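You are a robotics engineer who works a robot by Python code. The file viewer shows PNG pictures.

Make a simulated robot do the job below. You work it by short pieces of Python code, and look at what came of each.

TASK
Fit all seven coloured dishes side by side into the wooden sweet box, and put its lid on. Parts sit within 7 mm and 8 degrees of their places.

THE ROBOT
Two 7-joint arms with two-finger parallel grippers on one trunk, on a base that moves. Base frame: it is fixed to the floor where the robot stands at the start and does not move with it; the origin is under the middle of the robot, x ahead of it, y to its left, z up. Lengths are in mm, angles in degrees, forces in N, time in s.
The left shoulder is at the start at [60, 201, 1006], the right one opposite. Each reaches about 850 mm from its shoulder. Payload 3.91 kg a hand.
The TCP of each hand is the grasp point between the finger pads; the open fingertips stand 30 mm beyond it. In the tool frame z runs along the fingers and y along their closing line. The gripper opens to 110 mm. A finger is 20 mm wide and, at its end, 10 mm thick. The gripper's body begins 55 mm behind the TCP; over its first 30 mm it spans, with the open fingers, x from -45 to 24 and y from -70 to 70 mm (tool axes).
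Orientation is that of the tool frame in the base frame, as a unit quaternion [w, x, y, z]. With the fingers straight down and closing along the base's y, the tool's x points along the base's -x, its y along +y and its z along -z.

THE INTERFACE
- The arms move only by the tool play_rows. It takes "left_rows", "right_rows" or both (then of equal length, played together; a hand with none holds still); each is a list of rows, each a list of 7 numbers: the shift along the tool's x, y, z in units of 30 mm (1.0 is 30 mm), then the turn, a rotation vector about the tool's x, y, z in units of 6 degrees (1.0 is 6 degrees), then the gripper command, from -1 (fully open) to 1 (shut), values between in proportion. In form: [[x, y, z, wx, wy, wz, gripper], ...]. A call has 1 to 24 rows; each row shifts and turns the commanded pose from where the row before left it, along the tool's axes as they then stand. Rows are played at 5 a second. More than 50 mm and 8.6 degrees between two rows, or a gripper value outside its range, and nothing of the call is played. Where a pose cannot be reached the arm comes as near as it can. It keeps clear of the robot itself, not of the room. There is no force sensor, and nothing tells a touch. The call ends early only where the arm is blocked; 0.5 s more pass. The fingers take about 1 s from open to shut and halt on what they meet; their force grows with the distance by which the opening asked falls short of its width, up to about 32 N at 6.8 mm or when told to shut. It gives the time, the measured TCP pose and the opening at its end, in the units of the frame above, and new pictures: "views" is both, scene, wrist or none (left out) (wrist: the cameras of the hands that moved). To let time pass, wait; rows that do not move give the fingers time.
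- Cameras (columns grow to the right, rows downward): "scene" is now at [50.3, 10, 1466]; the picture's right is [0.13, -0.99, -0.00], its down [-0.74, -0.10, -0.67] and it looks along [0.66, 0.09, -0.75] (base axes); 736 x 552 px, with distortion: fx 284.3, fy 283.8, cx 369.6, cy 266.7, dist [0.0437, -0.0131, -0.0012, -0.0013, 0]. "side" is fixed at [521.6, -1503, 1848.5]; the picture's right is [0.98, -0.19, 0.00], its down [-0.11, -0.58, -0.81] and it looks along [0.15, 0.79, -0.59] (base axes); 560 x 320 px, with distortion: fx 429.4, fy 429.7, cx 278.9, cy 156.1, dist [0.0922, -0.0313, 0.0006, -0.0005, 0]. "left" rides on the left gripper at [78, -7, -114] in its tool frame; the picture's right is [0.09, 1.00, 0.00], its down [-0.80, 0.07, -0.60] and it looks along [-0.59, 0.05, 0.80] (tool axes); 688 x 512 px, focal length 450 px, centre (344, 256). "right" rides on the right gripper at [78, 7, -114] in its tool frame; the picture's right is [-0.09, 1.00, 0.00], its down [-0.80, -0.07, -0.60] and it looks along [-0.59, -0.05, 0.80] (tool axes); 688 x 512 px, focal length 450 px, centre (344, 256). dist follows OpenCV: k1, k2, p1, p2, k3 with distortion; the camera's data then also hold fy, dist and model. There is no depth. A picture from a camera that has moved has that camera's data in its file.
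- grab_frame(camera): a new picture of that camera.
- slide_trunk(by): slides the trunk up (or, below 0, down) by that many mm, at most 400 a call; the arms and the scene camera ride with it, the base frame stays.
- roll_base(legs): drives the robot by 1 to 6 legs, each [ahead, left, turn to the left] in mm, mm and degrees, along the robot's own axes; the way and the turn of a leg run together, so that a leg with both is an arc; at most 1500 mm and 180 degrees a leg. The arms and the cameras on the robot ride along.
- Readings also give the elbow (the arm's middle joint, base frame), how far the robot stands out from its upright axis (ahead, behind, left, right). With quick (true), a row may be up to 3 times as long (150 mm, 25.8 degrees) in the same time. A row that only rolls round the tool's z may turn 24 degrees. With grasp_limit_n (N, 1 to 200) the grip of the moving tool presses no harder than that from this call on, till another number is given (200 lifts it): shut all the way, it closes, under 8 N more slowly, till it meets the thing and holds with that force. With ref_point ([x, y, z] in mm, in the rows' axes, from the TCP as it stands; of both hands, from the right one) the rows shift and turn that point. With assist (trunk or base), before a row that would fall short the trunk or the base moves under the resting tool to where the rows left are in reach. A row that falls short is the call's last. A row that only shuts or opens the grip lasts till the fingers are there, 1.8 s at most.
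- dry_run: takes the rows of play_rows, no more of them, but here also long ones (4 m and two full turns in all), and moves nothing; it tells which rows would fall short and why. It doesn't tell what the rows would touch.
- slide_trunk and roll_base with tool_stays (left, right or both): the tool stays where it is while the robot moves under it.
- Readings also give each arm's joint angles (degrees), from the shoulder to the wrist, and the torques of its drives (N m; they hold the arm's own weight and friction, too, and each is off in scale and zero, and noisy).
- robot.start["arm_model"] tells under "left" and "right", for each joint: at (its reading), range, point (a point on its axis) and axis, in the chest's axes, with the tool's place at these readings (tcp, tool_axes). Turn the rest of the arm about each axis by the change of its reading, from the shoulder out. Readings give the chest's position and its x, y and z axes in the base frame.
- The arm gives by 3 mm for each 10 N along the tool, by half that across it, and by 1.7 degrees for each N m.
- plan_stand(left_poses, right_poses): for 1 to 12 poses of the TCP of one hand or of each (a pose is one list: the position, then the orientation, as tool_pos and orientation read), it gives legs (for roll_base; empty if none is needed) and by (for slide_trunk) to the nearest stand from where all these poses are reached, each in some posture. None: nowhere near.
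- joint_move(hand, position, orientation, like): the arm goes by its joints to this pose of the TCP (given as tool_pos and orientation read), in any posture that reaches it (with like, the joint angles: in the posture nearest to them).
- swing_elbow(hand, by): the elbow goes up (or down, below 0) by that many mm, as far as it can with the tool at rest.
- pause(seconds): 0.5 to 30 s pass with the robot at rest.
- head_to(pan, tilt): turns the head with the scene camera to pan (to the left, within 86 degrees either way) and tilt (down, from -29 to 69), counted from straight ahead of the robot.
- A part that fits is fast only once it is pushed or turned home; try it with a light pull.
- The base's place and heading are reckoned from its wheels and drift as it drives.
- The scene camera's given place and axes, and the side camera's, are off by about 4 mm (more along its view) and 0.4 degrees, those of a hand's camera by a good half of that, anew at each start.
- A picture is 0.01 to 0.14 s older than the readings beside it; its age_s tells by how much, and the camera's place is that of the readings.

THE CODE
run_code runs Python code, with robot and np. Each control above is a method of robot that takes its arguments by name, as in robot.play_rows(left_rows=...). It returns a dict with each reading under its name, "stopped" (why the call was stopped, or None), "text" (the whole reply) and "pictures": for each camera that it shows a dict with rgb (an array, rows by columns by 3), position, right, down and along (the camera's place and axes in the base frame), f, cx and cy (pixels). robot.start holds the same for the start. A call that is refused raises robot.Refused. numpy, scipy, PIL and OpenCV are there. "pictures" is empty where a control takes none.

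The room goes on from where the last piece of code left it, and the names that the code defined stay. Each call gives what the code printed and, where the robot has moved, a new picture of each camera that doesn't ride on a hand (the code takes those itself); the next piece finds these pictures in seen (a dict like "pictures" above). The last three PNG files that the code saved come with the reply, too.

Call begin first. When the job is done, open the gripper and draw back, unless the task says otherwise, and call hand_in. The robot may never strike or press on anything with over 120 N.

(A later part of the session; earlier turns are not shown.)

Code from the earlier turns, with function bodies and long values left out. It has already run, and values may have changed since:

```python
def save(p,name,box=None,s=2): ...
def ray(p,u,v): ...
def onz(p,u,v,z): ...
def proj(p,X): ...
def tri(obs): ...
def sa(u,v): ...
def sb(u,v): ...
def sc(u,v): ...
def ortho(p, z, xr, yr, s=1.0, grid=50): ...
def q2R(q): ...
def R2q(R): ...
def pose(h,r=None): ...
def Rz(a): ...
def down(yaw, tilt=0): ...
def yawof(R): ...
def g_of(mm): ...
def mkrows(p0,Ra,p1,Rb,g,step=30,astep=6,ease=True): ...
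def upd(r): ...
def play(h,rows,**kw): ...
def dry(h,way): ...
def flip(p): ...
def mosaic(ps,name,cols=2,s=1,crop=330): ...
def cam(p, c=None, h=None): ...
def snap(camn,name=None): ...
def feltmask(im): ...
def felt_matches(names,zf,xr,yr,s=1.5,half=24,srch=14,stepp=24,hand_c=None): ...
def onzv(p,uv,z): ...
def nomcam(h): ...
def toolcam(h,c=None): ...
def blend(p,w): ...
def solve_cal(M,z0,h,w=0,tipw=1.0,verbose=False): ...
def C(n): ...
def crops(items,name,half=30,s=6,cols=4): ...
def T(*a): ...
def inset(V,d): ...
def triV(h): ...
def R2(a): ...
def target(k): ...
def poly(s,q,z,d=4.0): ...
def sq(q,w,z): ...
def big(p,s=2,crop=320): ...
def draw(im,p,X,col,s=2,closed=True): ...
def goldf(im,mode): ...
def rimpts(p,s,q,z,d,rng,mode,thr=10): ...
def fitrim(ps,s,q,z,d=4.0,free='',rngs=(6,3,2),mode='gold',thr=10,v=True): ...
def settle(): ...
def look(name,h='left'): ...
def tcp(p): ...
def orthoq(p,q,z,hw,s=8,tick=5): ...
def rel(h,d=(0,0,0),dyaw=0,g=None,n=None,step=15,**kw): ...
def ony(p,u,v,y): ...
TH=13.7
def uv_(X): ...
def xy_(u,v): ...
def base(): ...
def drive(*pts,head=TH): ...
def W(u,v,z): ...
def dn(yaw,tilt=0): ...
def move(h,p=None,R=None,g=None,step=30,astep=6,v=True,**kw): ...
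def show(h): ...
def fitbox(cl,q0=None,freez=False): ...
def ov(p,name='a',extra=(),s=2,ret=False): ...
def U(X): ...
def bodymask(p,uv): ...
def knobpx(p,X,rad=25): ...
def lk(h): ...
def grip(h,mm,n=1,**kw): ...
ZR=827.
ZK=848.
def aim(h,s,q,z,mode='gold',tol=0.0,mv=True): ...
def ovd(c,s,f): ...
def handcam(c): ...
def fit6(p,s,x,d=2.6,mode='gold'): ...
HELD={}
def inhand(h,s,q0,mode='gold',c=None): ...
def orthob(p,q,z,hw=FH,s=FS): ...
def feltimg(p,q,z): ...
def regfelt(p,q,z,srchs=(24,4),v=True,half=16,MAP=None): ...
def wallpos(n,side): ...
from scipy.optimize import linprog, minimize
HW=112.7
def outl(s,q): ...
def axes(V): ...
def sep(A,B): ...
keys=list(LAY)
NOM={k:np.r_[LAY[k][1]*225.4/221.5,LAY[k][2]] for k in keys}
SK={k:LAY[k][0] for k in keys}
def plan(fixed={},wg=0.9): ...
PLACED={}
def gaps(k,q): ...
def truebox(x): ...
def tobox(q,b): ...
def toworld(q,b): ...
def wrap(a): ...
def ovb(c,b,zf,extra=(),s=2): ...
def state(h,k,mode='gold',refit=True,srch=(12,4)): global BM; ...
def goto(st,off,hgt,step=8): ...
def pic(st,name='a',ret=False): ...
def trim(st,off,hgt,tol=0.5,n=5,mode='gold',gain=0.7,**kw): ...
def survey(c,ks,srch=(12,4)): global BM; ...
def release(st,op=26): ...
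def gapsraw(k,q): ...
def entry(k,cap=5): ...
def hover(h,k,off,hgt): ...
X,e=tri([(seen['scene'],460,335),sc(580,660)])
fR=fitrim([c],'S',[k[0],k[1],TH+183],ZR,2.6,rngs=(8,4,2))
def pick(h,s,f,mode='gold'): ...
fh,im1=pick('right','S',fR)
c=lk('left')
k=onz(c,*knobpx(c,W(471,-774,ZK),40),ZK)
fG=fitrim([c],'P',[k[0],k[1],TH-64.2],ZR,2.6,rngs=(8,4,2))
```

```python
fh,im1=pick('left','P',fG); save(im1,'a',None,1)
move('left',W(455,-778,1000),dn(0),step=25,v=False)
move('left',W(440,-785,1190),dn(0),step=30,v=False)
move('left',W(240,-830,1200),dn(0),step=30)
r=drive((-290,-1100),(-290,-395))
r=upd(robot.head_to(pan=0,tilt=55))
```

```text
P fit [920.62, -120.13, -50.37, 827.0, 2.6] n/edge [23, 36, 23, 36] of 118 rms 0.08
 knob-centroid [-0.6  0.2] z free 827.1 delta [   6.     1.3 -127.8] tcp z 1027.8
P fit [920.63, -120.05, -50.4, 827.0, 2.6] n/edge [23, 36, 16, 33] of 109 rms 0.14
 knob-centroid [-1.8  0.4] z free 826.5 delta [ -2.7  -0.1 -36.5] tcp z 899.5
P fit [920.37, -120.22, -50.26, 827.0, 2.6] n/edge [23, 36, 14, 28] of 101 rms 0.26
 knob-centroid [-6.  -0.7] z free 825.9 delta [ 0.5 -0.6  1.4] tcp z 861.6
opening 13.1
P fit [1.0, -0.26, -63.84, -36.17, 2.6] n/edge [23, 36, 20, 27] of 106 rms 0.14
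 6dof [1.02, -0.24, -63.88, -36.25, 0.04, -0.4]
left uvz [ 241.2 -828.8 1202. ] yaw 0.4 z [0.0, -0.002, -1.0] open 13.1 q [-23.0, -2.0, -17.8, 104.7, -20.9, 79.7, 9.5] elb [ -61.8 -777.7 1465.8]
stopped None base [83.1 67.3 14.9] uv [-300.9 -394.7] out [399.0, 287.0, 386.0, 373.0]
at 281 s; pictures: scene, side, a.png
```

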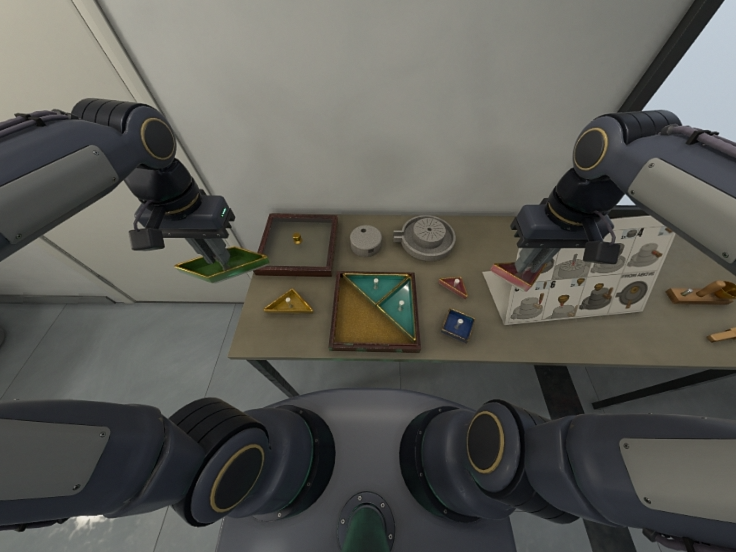

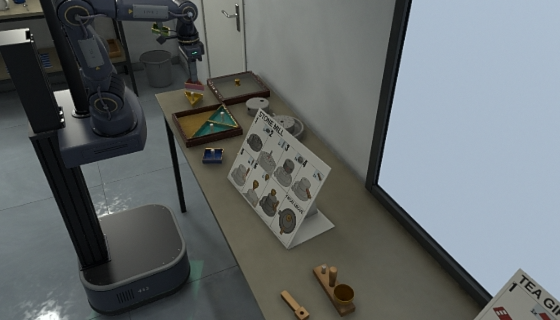

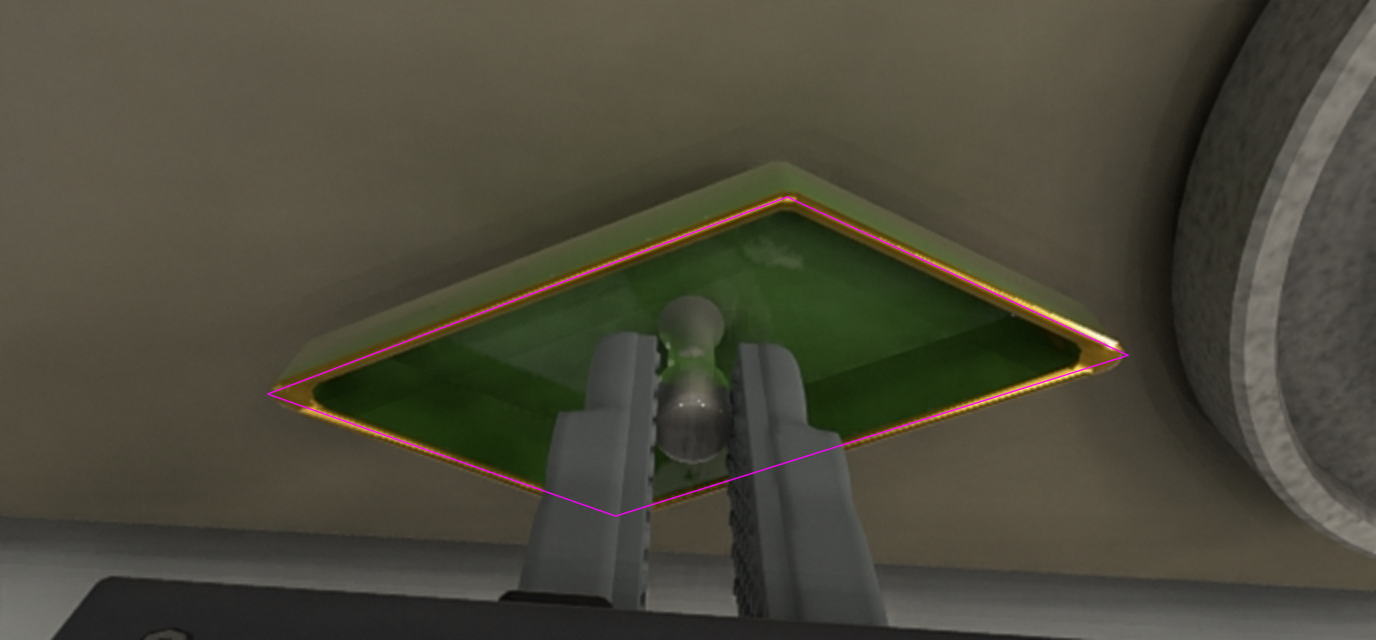

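```python
def plan2(now,fixed,wg=0.7,ng=1.8,lim=2.6):
    A=[];b=[];n=len(keys); base_={k:fixed.get(k,NOM[k]) for k in keys}
    for i,k in enumerate(keys):
        V=outl(SK[k],base_[k])
        if k not in fixed:
          for ax in range(2):
            for sg in(1,-1):
                r=np.zeros(2*n+1);r[2*i+ax]=sg;A.append(r);b.append(HW-wg-(sg*V[:,ax]).max())
        for j in range(i+1,n):
            kj=keys[j]
            if k in fixed and kj in fixed: continue
            g,N=sep(V,outl(SK[kj],base_[kj]))
            if g<12:
                r=np.zeros(2*n+1);r[2*i:2*i+2]=N;r[2*j:2*j+2]=-N
                if (k==now and kj in fixed) or (kj==now and k in fixed): A.append(r);b.append(g-ng)
                else: r[-1]=1;A.append(r);b.append(g)
    bd=[(0,0) if k in fixed else (-lim,lim) for k in keys for _ in(0,1)]+[(-5,10)]
    A=np.array(A);b=np.array(b); r=linprog(np.r_[np.zeros(2*n),-1],A,b,bounds=bd); g=r.x[-1]; pr=A[:,-1]>0
    f=lambda x: np.sum(np.exp(-(b[pr]-A[pr,:-1]@x-g)/1.5))
    x=minimize(f,r.x[:-1],constraints={'type':'ineq','fun':lambda x:b[~pr]-A[~pr,:-1]@x},bounds=bd[:-1],method='SLSQP').x
    T_={k:base_[k]+[x[2*i],x[2*i+1],0] for i,k in enumerate(keys)}; print('gap for rest %.2f'%g,now,'from nominal',T_[now]-NOM[now],gaps(now,T_[now])); return T_
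TG=plan2('P',PLACED); off=entry('P')
s,f=HELD['left']; f=f.copy(); f[2]+=180; HELD['left']=(s,f)
pp,R=hover('left','P',off,70); print(U(pp),yawof(R)-TH)
move('left',W(120,-330,1100),dn(-10),v=False)
move('left',W(110,-380,980),R); st=state('left','P',srch=(40,4))
pp,R=hover('left','P',off,60); move('left',pp,R,step=25)
st=state('left','P'); goto(st,off,36,15)
st=state('left','P'); pic(st)
```

```text
gap for rest 3.77 P from nominal [-0.7 -2.6  0. ] {'front': 0.7, 'right': 2.36, 'L2': 4.37}
entry [4.5 5.5] {'front': 5.2, 'right': 7.86, 'L2': 5.07}
[  60.2 -423.5  944.6] -25.78482457380585
left uvz [ 110.7 -382.6  980.1] yaw -25.9 z [-0.004, -0.002, -1.0] open 13.1 q [-32.8, 45.9, -4.0, 103.4, -21.0, 43.2, 19.7] elb [ -36.4 -224.8 1413.4]
 felt n 169 spread [19.8 44.4] rms 0.02 box [507.86, 163.41, 14.1, 813.59]
 held [1.1, -0.02, 116.19, -36.2] | off target [62.2, 50.39, 0.08] height 104.4 {'left': 13.48, 'L1': -0.41, 'L2': -4.08}
left uvz [  50.2 -427.9  935.1] yaw -25.7 z [0.001, -0.006, -1.0] open 13.1 q [-42.2, 52.4, -5.2, 109.5, -21.2, 32.4, 31.0] elb [ -42.6 -281.  1403. ]
 felt n 219 spread [48.  17.7] rms 0.03 box [507.92, 163.74, 14.12, 812.58]
 held [1.13, -0.11, 116.26, -36.26] | off target [3.55, 4.67, 0.18] height 60.6 {'front': 4.16, 'right': 6.95, 'L2': 4.94}
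 felt n 227 spread [42.8 16.7] rms 0.02 box [508.07, 164.45, 14.11, 812.24]
 held [1.13, -0.14, 116.26, -36.23] | off target [4.84, 5.14, 0.21] height 35.6 {'front': 5.44, 'right': 7.41, 'L2': 4.33}
at 290 s; pictures: scene, side, a.png
```

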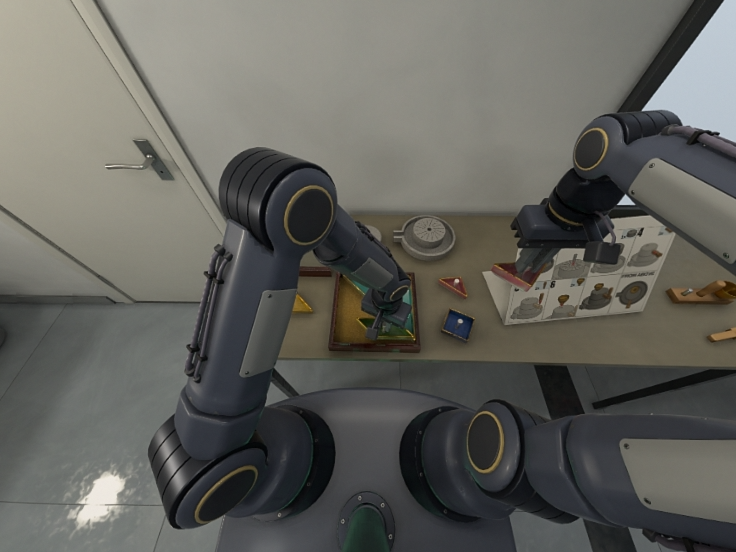

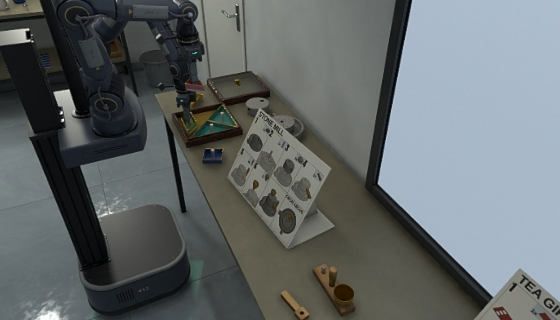

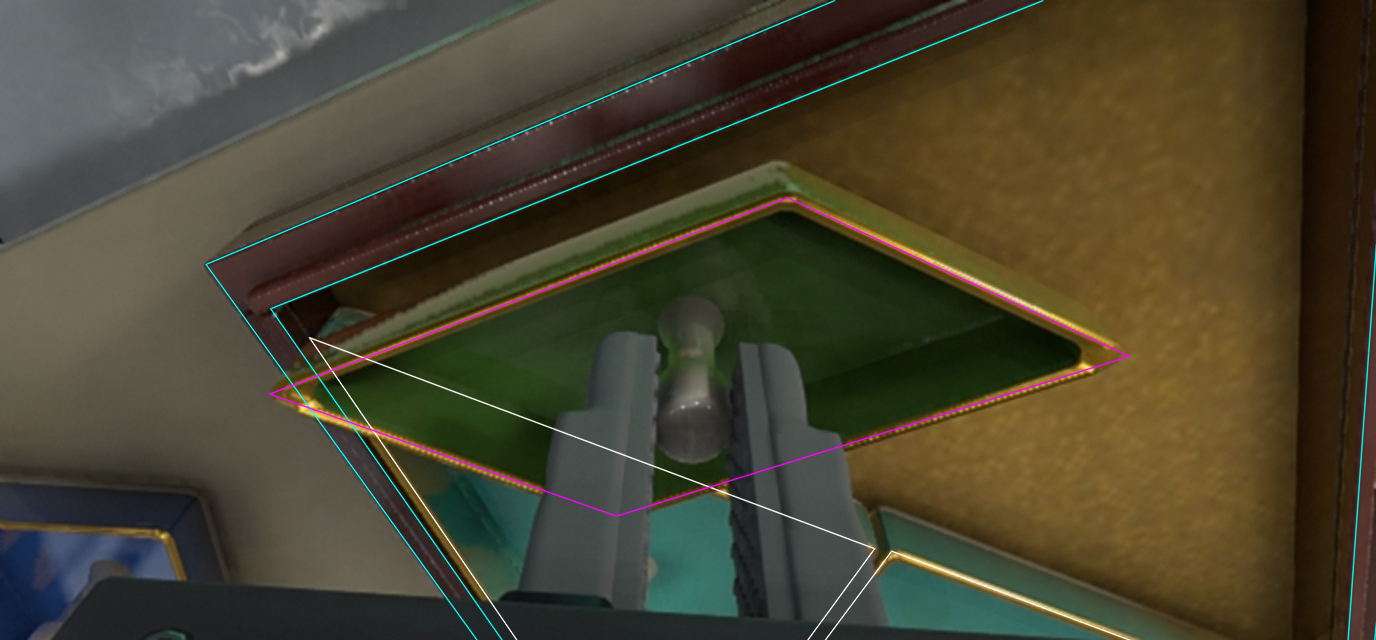

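```python
def insert(st,off,mode='gold',**kw):
    h,k=st['h'],st['k']
    goto(st,off,22,5); st=state(h,k,mode,**kw); assert st['hgt']<24.5
    goto(st,off,4,6); st=state(h,k,mode,**kw); assert st['hgt']<6.5
    if np.linalg.norm(off)>3: goto(st,np.array(off)*0.25,2.5,3); st=state(h,k,mode,**kw)
    return trim(st,(0,0),2,tol=0.7,n=4,mode=mode,**kw)
st=insert(st,off); im=pic(st,ret=True)
assert np.abs(st['q']-TG['P']).max()<1.5
release(st)
move('left',W(110,-404,1040),dn(0,-15),g=-1); save(np.vstack([im,survey(lk('left'),['L1','L2','P'])]),'a',None,1)
```

```text
felt n 282 spread [42.  20.3] rms 0.03 box [507.2, 163.57, 14.08, 812.07]
 held [1.06, -0.11, 116.27, -36.1] | off target [4.47, 5.52, -0.27] height 22.6 {'front': 4.8, 'right': 7.99, 'L2': 5.11}
 felt n 296 spread [35.1 22.4] rms 0.03 box [507.0, 164.53, 14.15, 812.39]
 held [1.1, -0.14, 116.24, -36.17] | off target [3.79, 6.93, -0.31] height 4.9 {'front': 4.06, 'right': 9.43, 'L2': 6.59}
 felt n 277 spread [32.7 22.3] rms 0.03 box [508.16, 164.33, 14.0, 812.23]
 held [1.22, -0.05, 116.27, -36.35] | off target [1.12, 1.05, 0.24] height 2.6 {'front': 1.71, 'right': 3.3, 'L2': 4.04}
 felt n 278 spread [33.  22.9] rms 0.03 box [507.47, 164.56, 14.01, 811.49]
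 held [1.21, -0.07, 116.27, -36.33] | off target [0.41, -0.03, 0.24] height 2.1 {'front': 0.99, 'right': 2.23, 'L2': 3.79}
left uvz [ 110.3 -400.6 1038.6] yaw 0.0 z [-0.251, -0.068, -0.965] open 110.2 q [-33.9, 46.6, -5.1, 88.9, -5.8, 67.9, 34.5] elb [ -39.9 -236.2 1411.5]
 felt n 315 spread [35.4 25.4] rms 0.03 box [508.0, 164.23, 14.11, 812.82]
L1 off [0.15, 0.07, 0.08] dz 333.8
L2 off [0.27, 0.03, 0.09] dz 0.1
P off [1.08, 0.37, 0.11] dz 0.7
L1 {'back': -0.05, 'left': 5.83, 'right': 4.44, 'L2': 1.84}
L2 {'back': 1.98, 'front': 8.28, 'right': 0.44, 'L1': 1.84, 'P': 4.07}
P {'front': 1.73, 'right': 2.68, 'L2': 4.07}
at 301 s; pictures: scene, side, a.png
```

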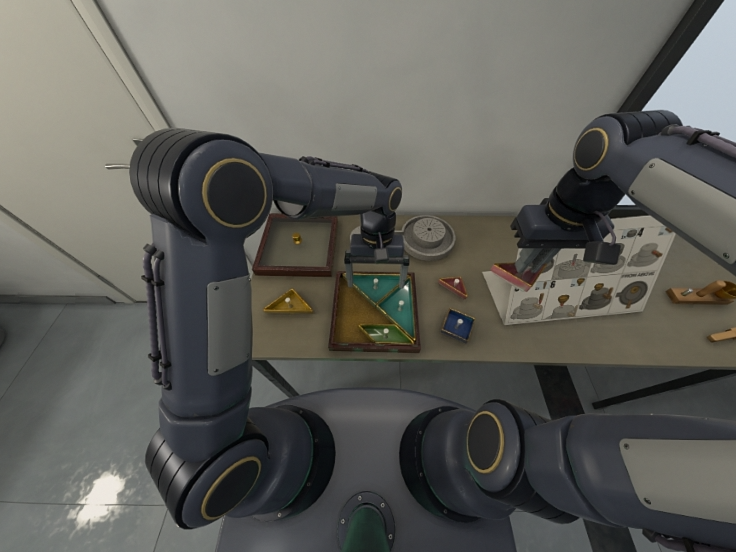

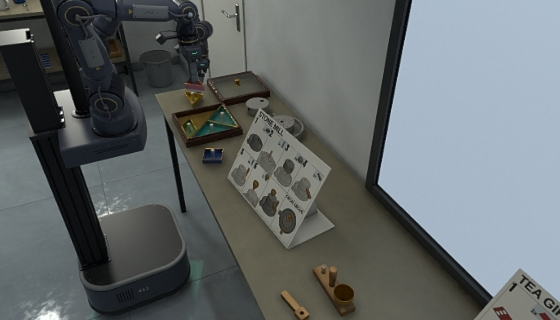

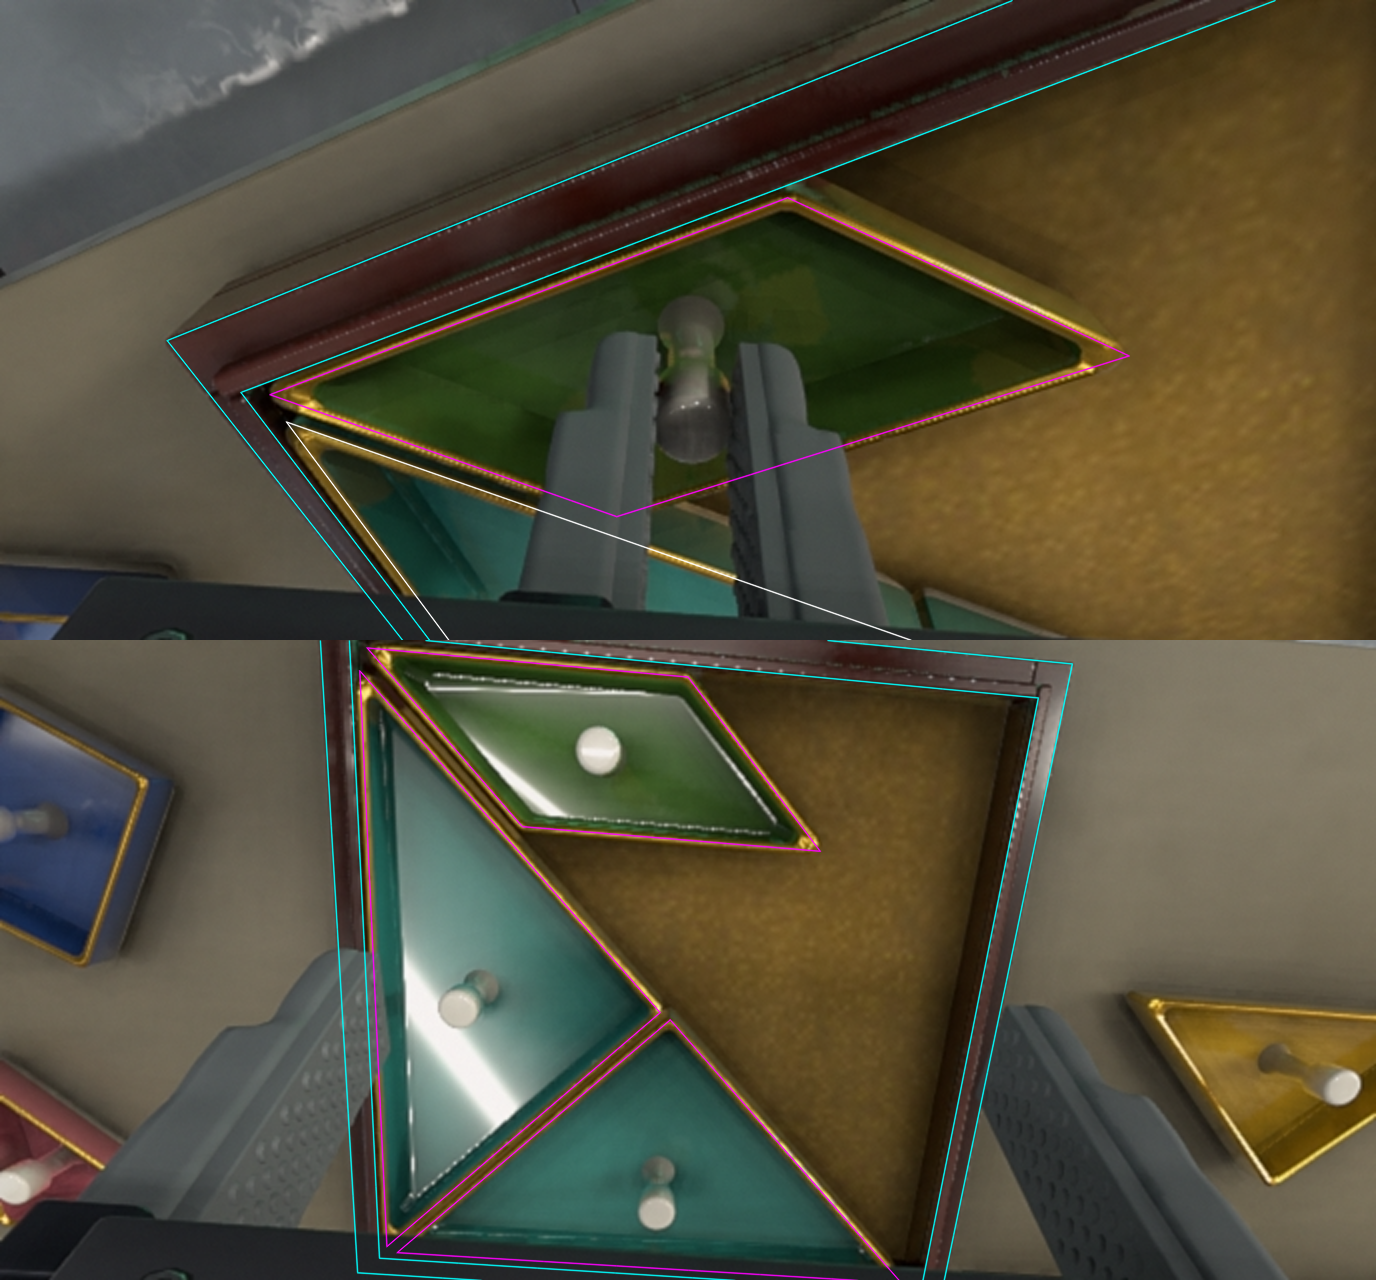

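```python
move('left',W(80,-90,1150),dn(0))
TG=plan2('S1',PLACED); off=entry('S1')
pp,R=hover('right','S1',off,60); print(U(pp),yawof(R)-TH)
move('right',W(170,-520,1180),dn(20),v=False)
move('right',[pp[0],pp[1],1050],R,astep=5)
move('right',pp,R,step=25)
st=state('right','S1'); goto(st,off,36,15)
st=state('right','S1'); pic(st)
```

```text
left uvz [  81.1  -92.3 1149. ] yaw -0.0 z [0.006, 0.003, -1.0] open 110.2 q [-14.3, 5.4, -17.9, 105.4, -19.8, 68.9, 2.4] elb [-212.7  -79.9 1465.8]
gap for rest 3.65 S1 from nominal [2.6 0.7 0. ] {'back': 2.18, 'left': 0.7, 'L1': 2.78}
entry [-8.  -4.5] {'back': 10.18, 'left': 5.2, 'L1': 5.27}
[ 184.9 -311.5  933.4] 85.80939241841094
right uvz [ 181.8 -313.6 1047.5] yaw 86.0 z [0.003, 0.0, -1.0] open 12.7 q [-15.3, 57.4, 33.8, 76.5, -46.1, 73.2, -23.9] elb [  40.1 -576.6 1343.2]
right uvz [ 185.5 -309.2  935.5] yaw 86.0 z [0.003, 0.0, -1.0] open 12.7 q [-13.8, 67.9, 28.7, 78.4, -52.6, 61.3, -20.5] elb [  68.5 -559.6 1290.9]
 felt n 123 spread [34.2  8.9] rms 0.02 box [508.99, 165.54, 14.25, 812.66]
 held [-0.0, -0.2, 184.48, -34.93] | off target [-7.81, -3.39, -0.03] height 62.6 {'back': 9.98, 'left': 4.06, 'L1': 5.9}
 felt n 140 spread [30.7 11. ] rms 0.02 box [509.05, 165.23, 14.24, 812.04]
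 held [-0.3, -0.31, 184.34, -34.43] | off target [-6.36, -5.19, -0.17] height 38.1 {'back': 8.49, 'left': 5.74, 'L1': 3.48}
at 315 s; pictures: scene, side, a.png
```

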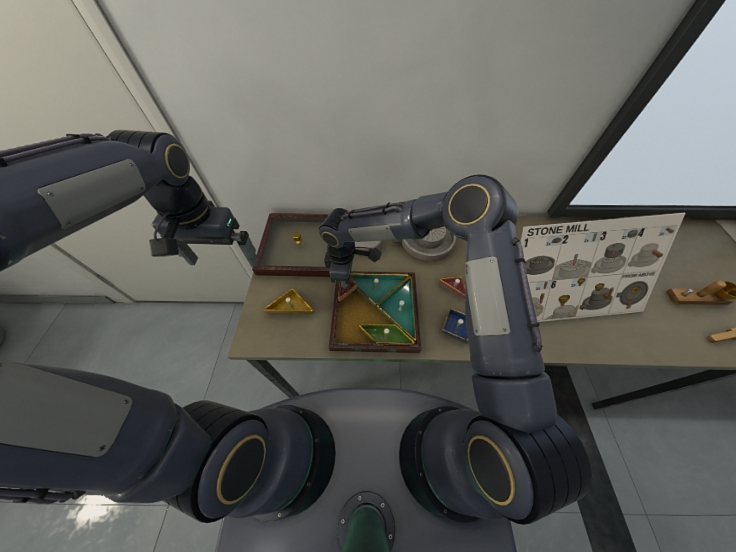

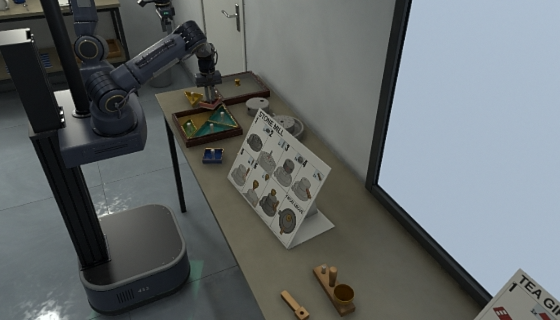

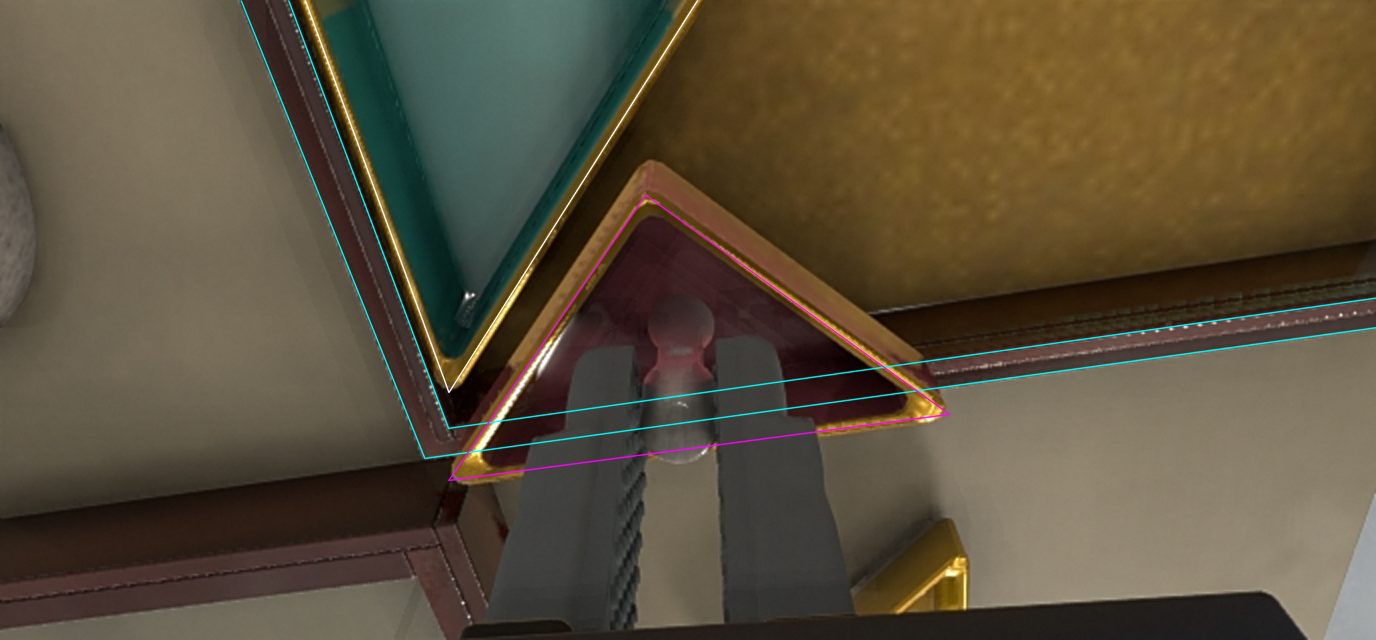

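```python
HELD['right']=('S',np.array([0.3,-0.1,184.5,-35.6,2.6])); st=state('right','S1',refit=False)
st=insert(st,off,refit=False); im=pic(st,ret=True)
assert np.abs(st['q']-TG['S1']).max()<1.5
release(st)
move('right',W(140,-404,1040),dn(0,-15),g=-1); save(np.vstack([im,survey(lk('right'),['L1','L2','S1'])]),'a',None,1)
```

```text
felt n 128 spread [30.3 10.3] rms 0.02 box [509.06, 165.23, 14.26, 812.02]
 held [0.3, -0.1, 184.5, -35.6] | off target [-6.49, -4.6, -0.03] height 37.0 {'back': 8.66, 'left': 5.27, 'L1': 4.11}
 felt n 109 spread [25.  10.2] rms 0.02 box [508.93, 166.03, 14.24, 812.79]
 held [0.3, -0.1, 184.5, -35.6] | off target [-8.36, -3.92, -0.02] height 20.3 {'back': 10.53, 'left': 4.6, 'L1': 5.92}
 felt n 107 spread [22.8 11.6] rms 0.02 box [509.0, 165.23, 14.27, 811.71]
 held [0.3, -0.1, 184.5, -35.6] | off target [-9.5, -5.73, -0.01] height 4.9 {'back': 11.68, 'left': 6.42, 'L1': 5.47}
 felt n 83 spread [21.   9.6] rms 0.01 box [508.89, 164.97, 14.3, 812.86]
 held [0.3, -0.1, 184.5, -35.6] | off target [-1.01, -0.2, -0.03] height 2.8 {'back': 3.19, 'left': 0.87, 'L1': 3.34}
 felt n 98 spread [23.3 11. ] rms 0.02 box [509.18, 164.59, 14.15, 813.03]
 held [0.3, -0.1, 184.5, -35.6] | off target [-0.09, 0.17, -0.01] height 1.6 {'back': 2.27, 'left': 0.53, 'L1': 2.96}
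right uvz [ 138.9 -403.6 1039.4] yaw -0.0 z [-0.258, -0.061, -0.964] open 109.9 q [-13.0, 47.4, 18.3, 86.6, -23.7, 73.0, 44.3] elb [   7.9 -613.  1381.1]
 felt n 257 spread [23.  27.4] rms 0.02 box [508.65, 165.25, 14.12, 812.85]
L1 off [-0.15, -0.15, -0.02] dz -0.1
L2 off [-0.01, -0.01, -0.07] dz -0.3
S1 off [-0.34, 0.45, 0.04] dz -1.4
L1 {'back': 0.15, 'left': 6.0, 'right': 4.27, 'L2': 1.6, 'S1': 3.42}
L2 {'back': 2.04, 'front': 8.23, 'right': 0.56, 'L1': 1.6, 'P': 3.95}
S1 {'back': 2.54, 'left': 0.21, 'L1': 3.42}
at 329 s; pictures: scene, side, a.png
```

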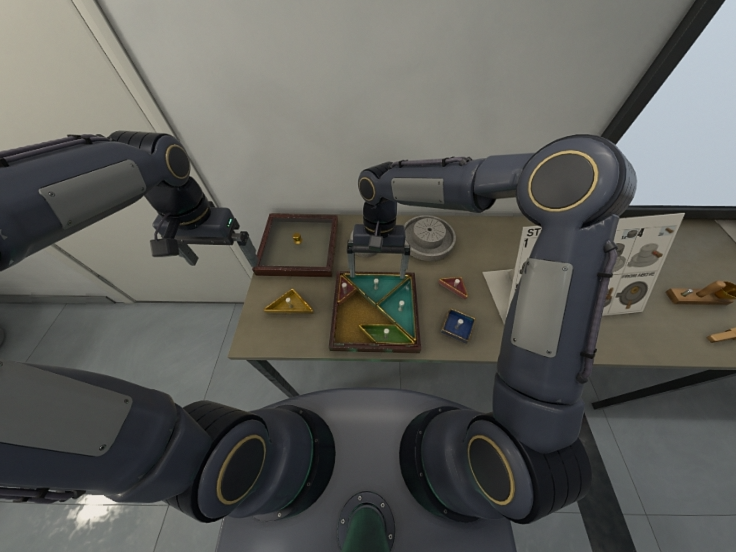

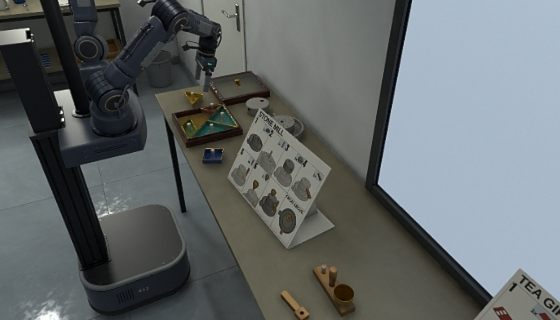

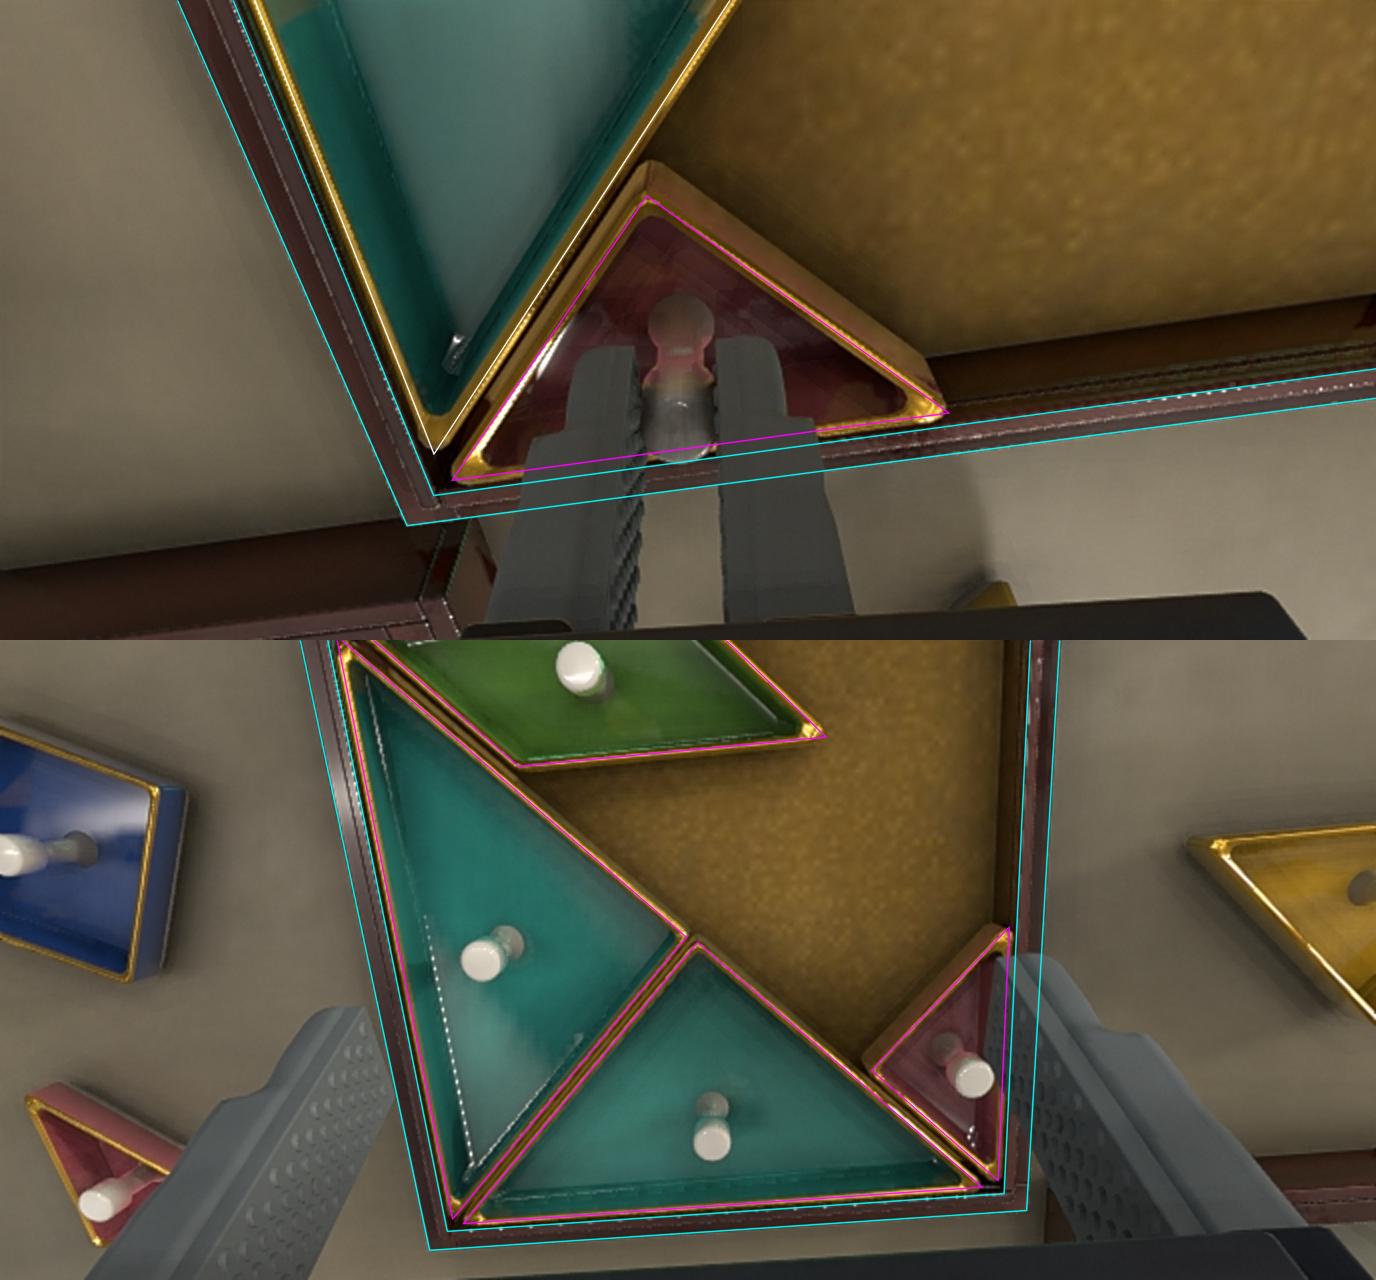

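```python
move('right',W(200,-560,1130),dn(-70),astep=5)
move('right',W(215,-620,1020),dn(-70)); c=lk('right')
k=onz(c,*knobpx(c,W(220,-653,ZK),40),ZK); print(U(k))
fR=fitrim([c],'S',[k[0],k[1],TH-38],ZR,2.6,rngs=(8,4,2)); print(uv_(fR),fR[2]-TH)
save(ovd(c,'S',fR),'a',None,1)
```

```text
right uvz [ 199.7 -561.4 1129.4] yaw -70.0 z [0.006, -0.001, -1.0] open 109.9 q [-10.6, 27.8, 0.8, 86.8, -21.4, 70.6, 90.5] elb [ -77.6 -664.1 1438. ]
right uvz [ 215.1 -618.  1020.6] yaw -69.8 z [-0.002, 0.008, -1.0] open 109.9 q [0.2, 35.7, -0.9, 91.2, -23.5, 55.0, 83.9] elb [ -34.5 -681.7 1405. ]
[ 224.7 -653.   848. ]
S fit [655.61, -59.76, -24.06, 827.0, 2.6] n/edge [22, 34, 22] of 78 rms 0.12
[ 225.2 -653.7] -37.76495485335176
at 336 s; pictures: scene, side, a.png
```

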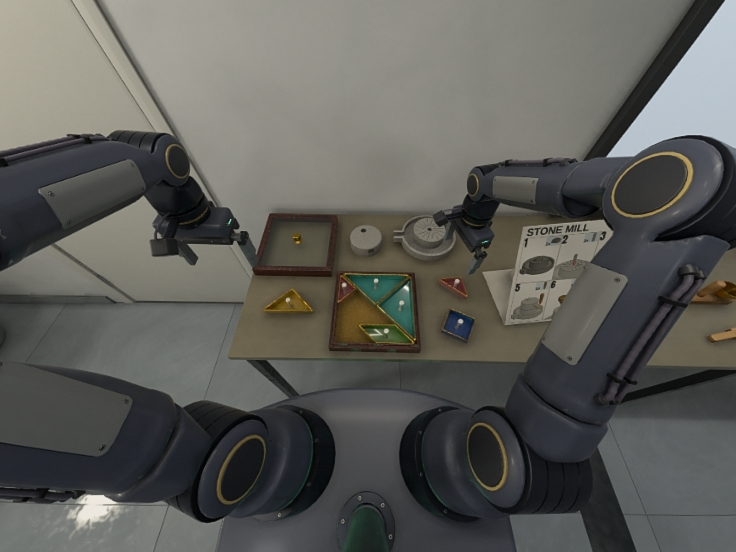

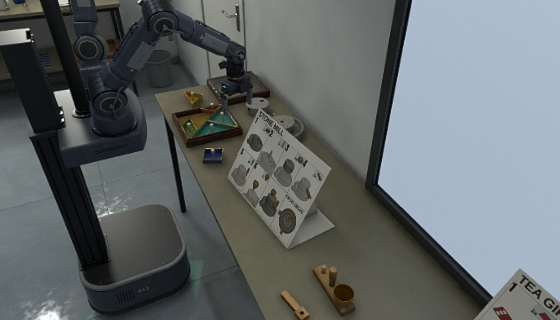

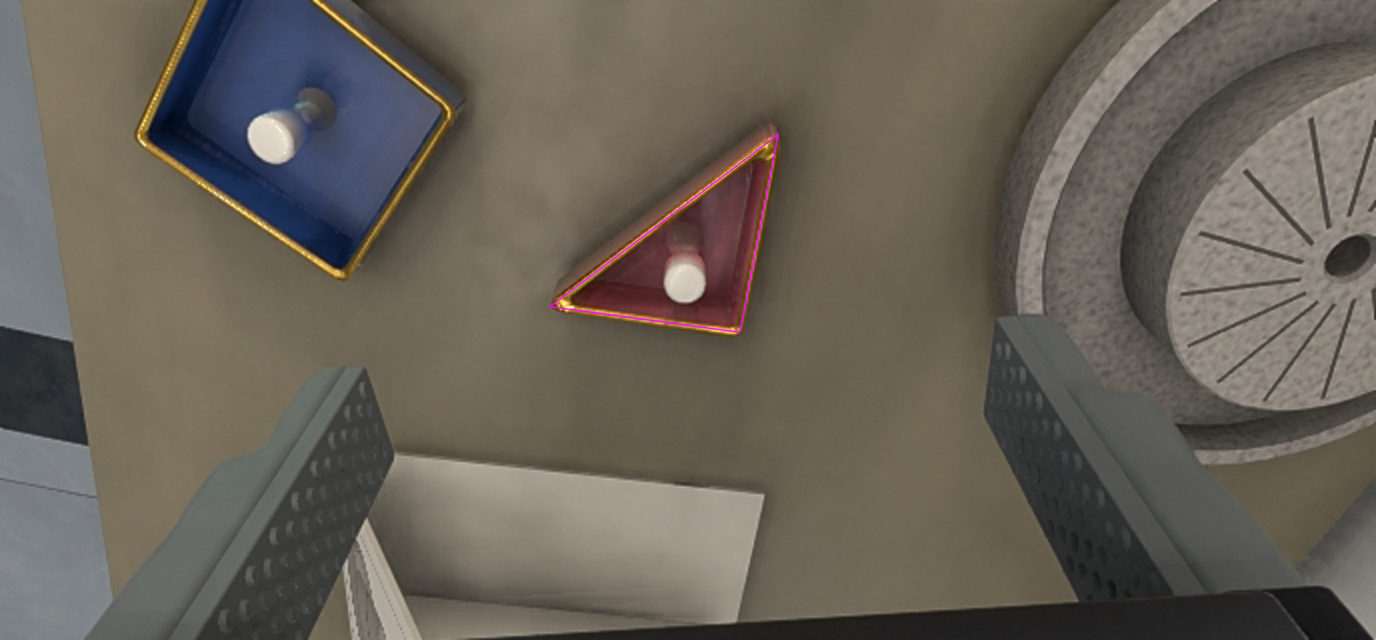

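```python
print('sign base',U(onz(c,382,247,802)),U(onz(c,200,227,802)))
move('right',W(225,-650,960),dn(-70),step=20)
fh,im1=pick('right','S',fR)
move('right',W(215,-620,980),step=20,v=False)
TG=plan2('S2',PLACED); off=entry('S2')
pp,R=hover('right','S2',off,60); print(U(pp),yawof(R)-TH)
move('right',[pp[0],pp[1],980],R,astep=5,step=25)
move('right',pp,R,step=20)
st=state('right','S2',refit=False); goto(st,off,36,15)
st=state('right','S2',refit=False); save(np.vstack([im1,pic(st,ret=True)]),'a',None,1)
```

```text
sign base [ 291.3 -758.2  802. ] [ 130.3 -780.4  802. ]
right uvz [ 223.9 -649.8  959.9] yaw -70.3 z [-0.003, -0.001, -1.0] open 109.9 q [5.0, 42.4, -3.0, 89.7, -24.4, 48.1, 80.7] elb [  -5.9 -691.8 1373.8]
S fit [655.49, -59.52, -23.97, 827.0, 2.6] n/edge [22, 34, 22] of 78 rms 0.15
 knob-centroid [-0.6  0.4] z free 826.2 delta [  2.1  -3.8 -59.7] tcp z 959.7
S fit [655.62, -59.46, -23.97, 827.0, 2.6] n/edge [21, 34, 18] of 73 rms 0.26
 knob-centroid [-0.7  0.8] z free 826.3 delta [ -2.6   1.8 -37.2] tcp z 899.2
S fit [655.42, -59.55, -23.8, 827.0, 2.6] n/edge [10, 28, 12] of 50 rms 0.10
 knob-centroid [-3.9  4.8] z free 826.9 delta [-0.1 -0.3  1.3] tcp z 860.7
opening 12.8
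S fit [0.66, 0.06, 32.64, -34.48, 2.6] n/edge [17, 34, 11] of 62 rms 0.14
 6dof [2.02, 0.93, 31.17, -38.59, -2.74, -6.76]
gap for rest 4.24 S2 from nominal [-0.6 -2.6  0. ] {'L1': 5.22, 'L2': 4.32, 'P': 1.8}
entry [3.5 6.5] {'L1': 5.24, 'L2': 6.44, 'P': 5.31}
[ 100.1 -396.9  932.7] -32.34942323167752
right uvz [  99.9 -398.5  976.4] yaw -32.5 z [0.001, -0.004, -1.0] open 12.8 q [-24.3, 44.2, 6.4, 107.2, -32.8, 44.1, 89.8] elb [ -21.5 -578.  1410.7]
right uvz [ 101.4 -397.7  934.8] yaw -32.1 z [0.004, 0.001, -1.0] open 12.8 q [-24.5, 50.0, 3.5, 107.4, -35.5, 37.4, 91.3] elb [   0.1 -562.4 1387.2]
 felt n 71 spread [14.4 12.5] rms 0.02 box [508.7, 164.08, 14.18, 812.95]
 held [0.66, 0.06, 32.64, -34.48] | off target [5.24, 6.62, 0.1] height 62.4 {'L1': 4.14, 'L2': 5.26, 'P': 7.14}
 felt n 89 spread [15.2 14.1] rms 0.02 box [507.94, 164.8, 14.22, 812.36]
 held [0.66, 0.06, 32.64, -34.48] | off target [3.42, 6.38, 0.09] height 37.4 {'L1': 5.26, 'L2': 6.38, 'P': 5.31}
at 353 s; pictures: scene, side, a.png
```

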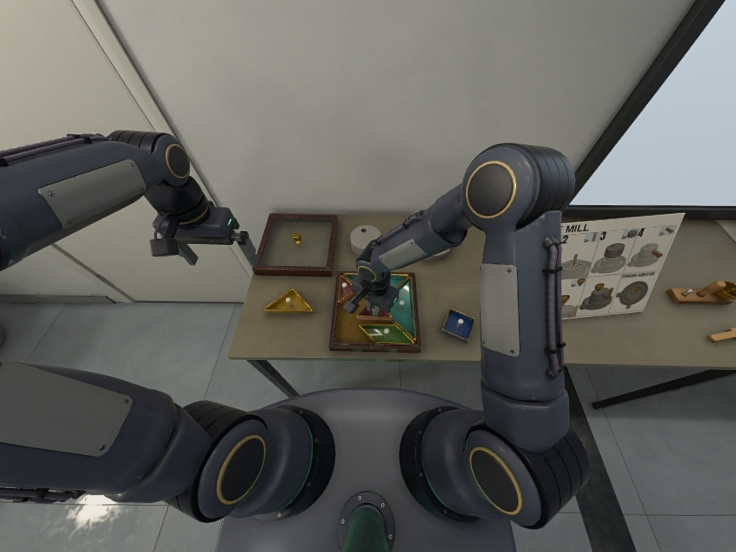

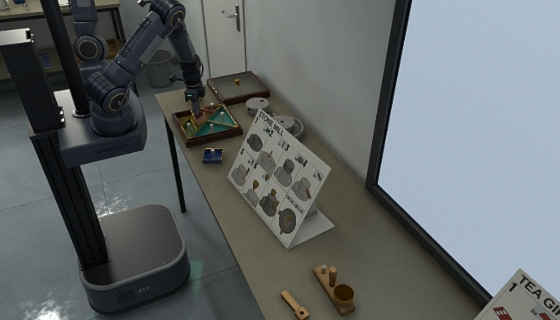

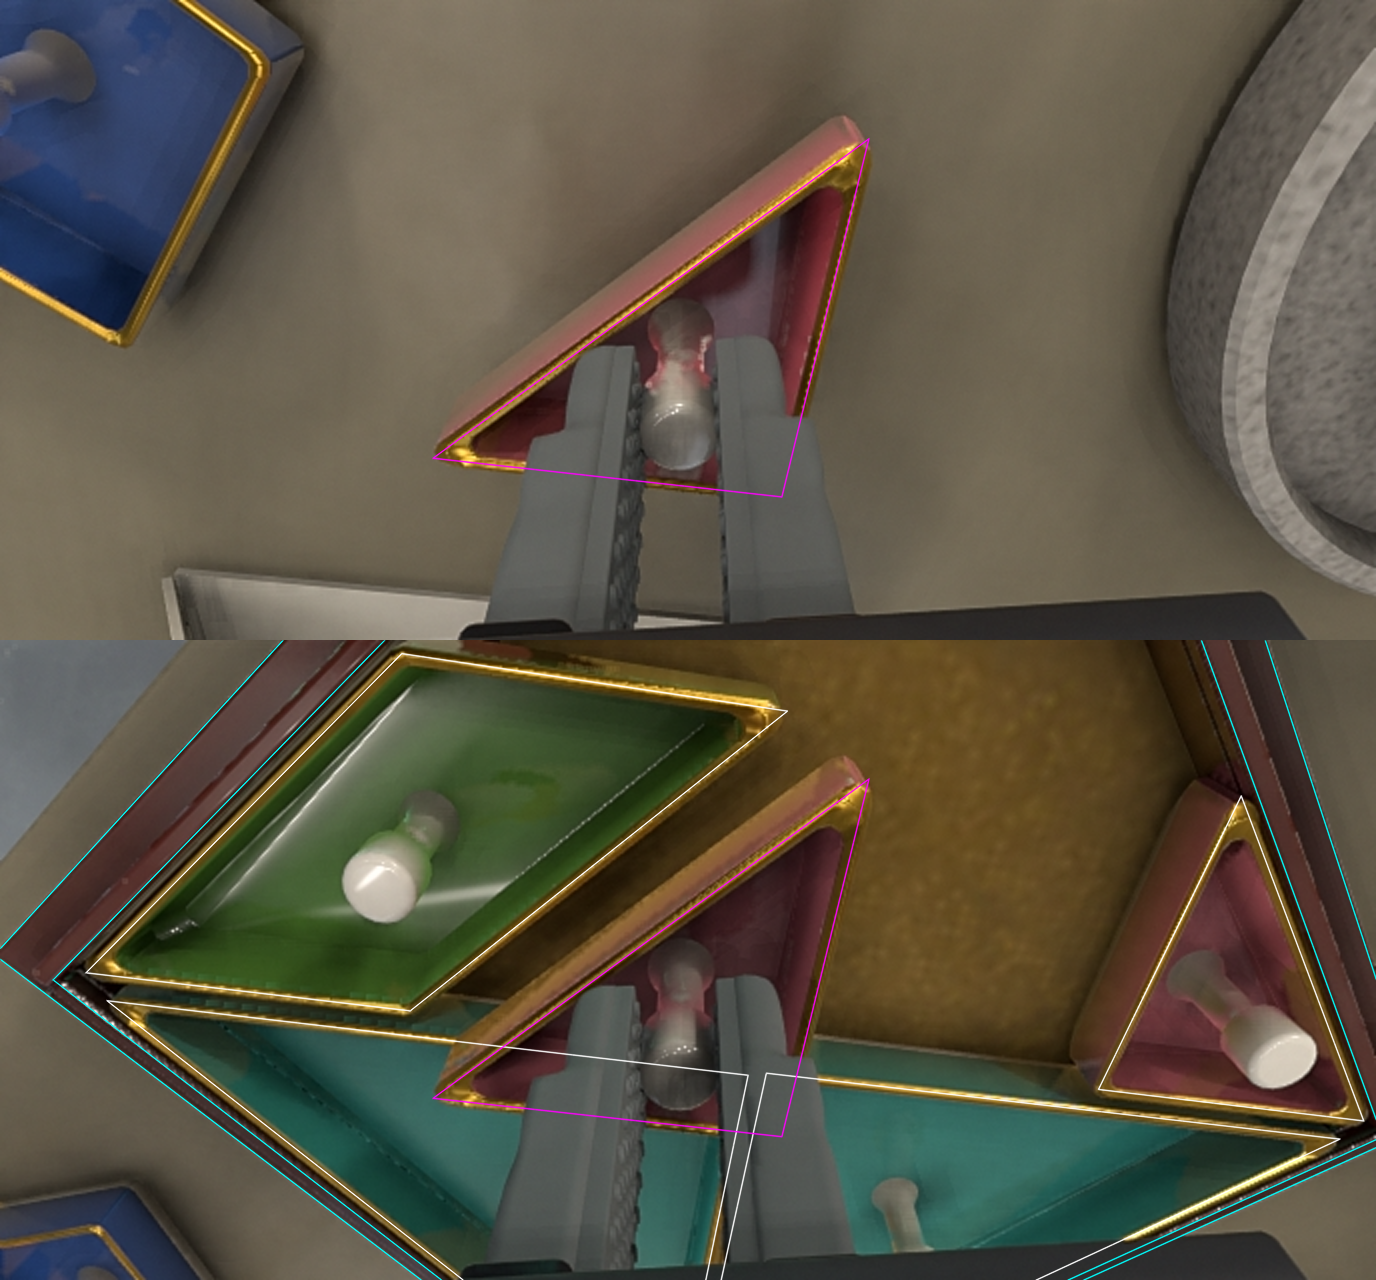

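```python
HELD['right']=('S',np.array([1.0,0.1,32.5,-35.3,2.6])); st=state('right','S2',refit=False)
st=insert(st,off,refit=False); im=pic(st,ret=True)
assert np.abs(st['q']-TG['S2']).max()<1.5
release(st)
move('right',W(115,-404,1040),dn(0,-15),g=-1); c=lk('right'); save(np.vstack([im,survey(c,['L2','P','S2'])]),'a',None,1)
fQ=fitrim([c],'Q',[523,-80,78.6],ZR,2.6,rngs=(8,4,2)); print(uv_(fQ),fQ[2]-TH)
```

```text
felt n 85 spread [15.1 13.5] rms 0.02 box [507.94, 164.85, 14.2, 812.22]
 held [1.0, 0.1, 32.5, -35.3] | off target [3.73, 6.23, -0.04] height 36.8 {'L1': 4.87, 'L2': 6.07, 'P': 5.51}
 felt n 102 spread [16.5 14.5] rms 0.02 box [507.91, 164.35, 14.24, 812.71]
 held [1.0, 0.1, 32.5, -35.3] | off target [4.13, 7.93, -0.05] height 22.2 {'L1': 5.79, 'L2': 6.99, 'P': 5.9}
 felt n 114 spread [16.7 15. ] rms 0.02 box [508.11, 163.57, 14.23, 811.75]
 held [1.0, 0.1, 32.5, -35.3] | off target [3.01, 6.09, -0.06] height 3.0 {'L1': 5.27, 'L2': 6.47, 'P': 4.77}
 felt n 132 spread [16.9 16.4] rms 0.02 box [509.11, 164.32, 14.22, 812.37]
 held [1.0, 0.1, 32.5, -35.3] | off target [0.14, 1.8, -0.06] height 2.3 {'L1': 4.29, 'L2': 5.47, 'P': 1.89}
 felt n 127 spread [16.9 15.6] rms 0.02 box [508.17, 163.97, 14.14, 812.01]
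 held [1.0, 0.1, 32.5, -35.3] | off target [0.01, 0.43, -0.04] height 1.6 {'L1': 4.93, 'L2': 4.6, 'P': 1.77}
right uvz [ 114.9 -404.6 1040. ] yaw -0.1 z [-0.249, -0.058, -0.967] open 109.6 q [-11.4, 45.0, 21.8, 92.3, -25.5, 70.8, 48.0] elb [  -1.3 -623.6 1389.2]
 felt n 226 spread [35.5 16.8] rms 0.02 box [508.57, 165.14, 14.16, 812.08]
L2 off [0.07, -0.01, 0.01] dz -0.6
P off [-0.05, 0.01, -0.0] dz -0.6
S2 off [0.3, -0.13, -0.19] dz 1.9
L2 {'back': 1.96, 'front': 8.3, 'right': 0.54, 'L1': 1.56, 'P': 4.06, 'S2': 3.98}
P {'front': 1.68, 'right': 2.68, 'L2': 4.06, 'S2': 1.98}
S2 {'L1': 5.19, 'L2': 3.98, 'P': 1.98}
Q fit [522.47, -78.63, 78.99, 827.0, 2.6] n/edge [22, 0, 19, 24] of 65 rms 0.21
[  91.4 -640.5] 65.28949340075212
at 366 s; pictures: scene, side, a.png
```

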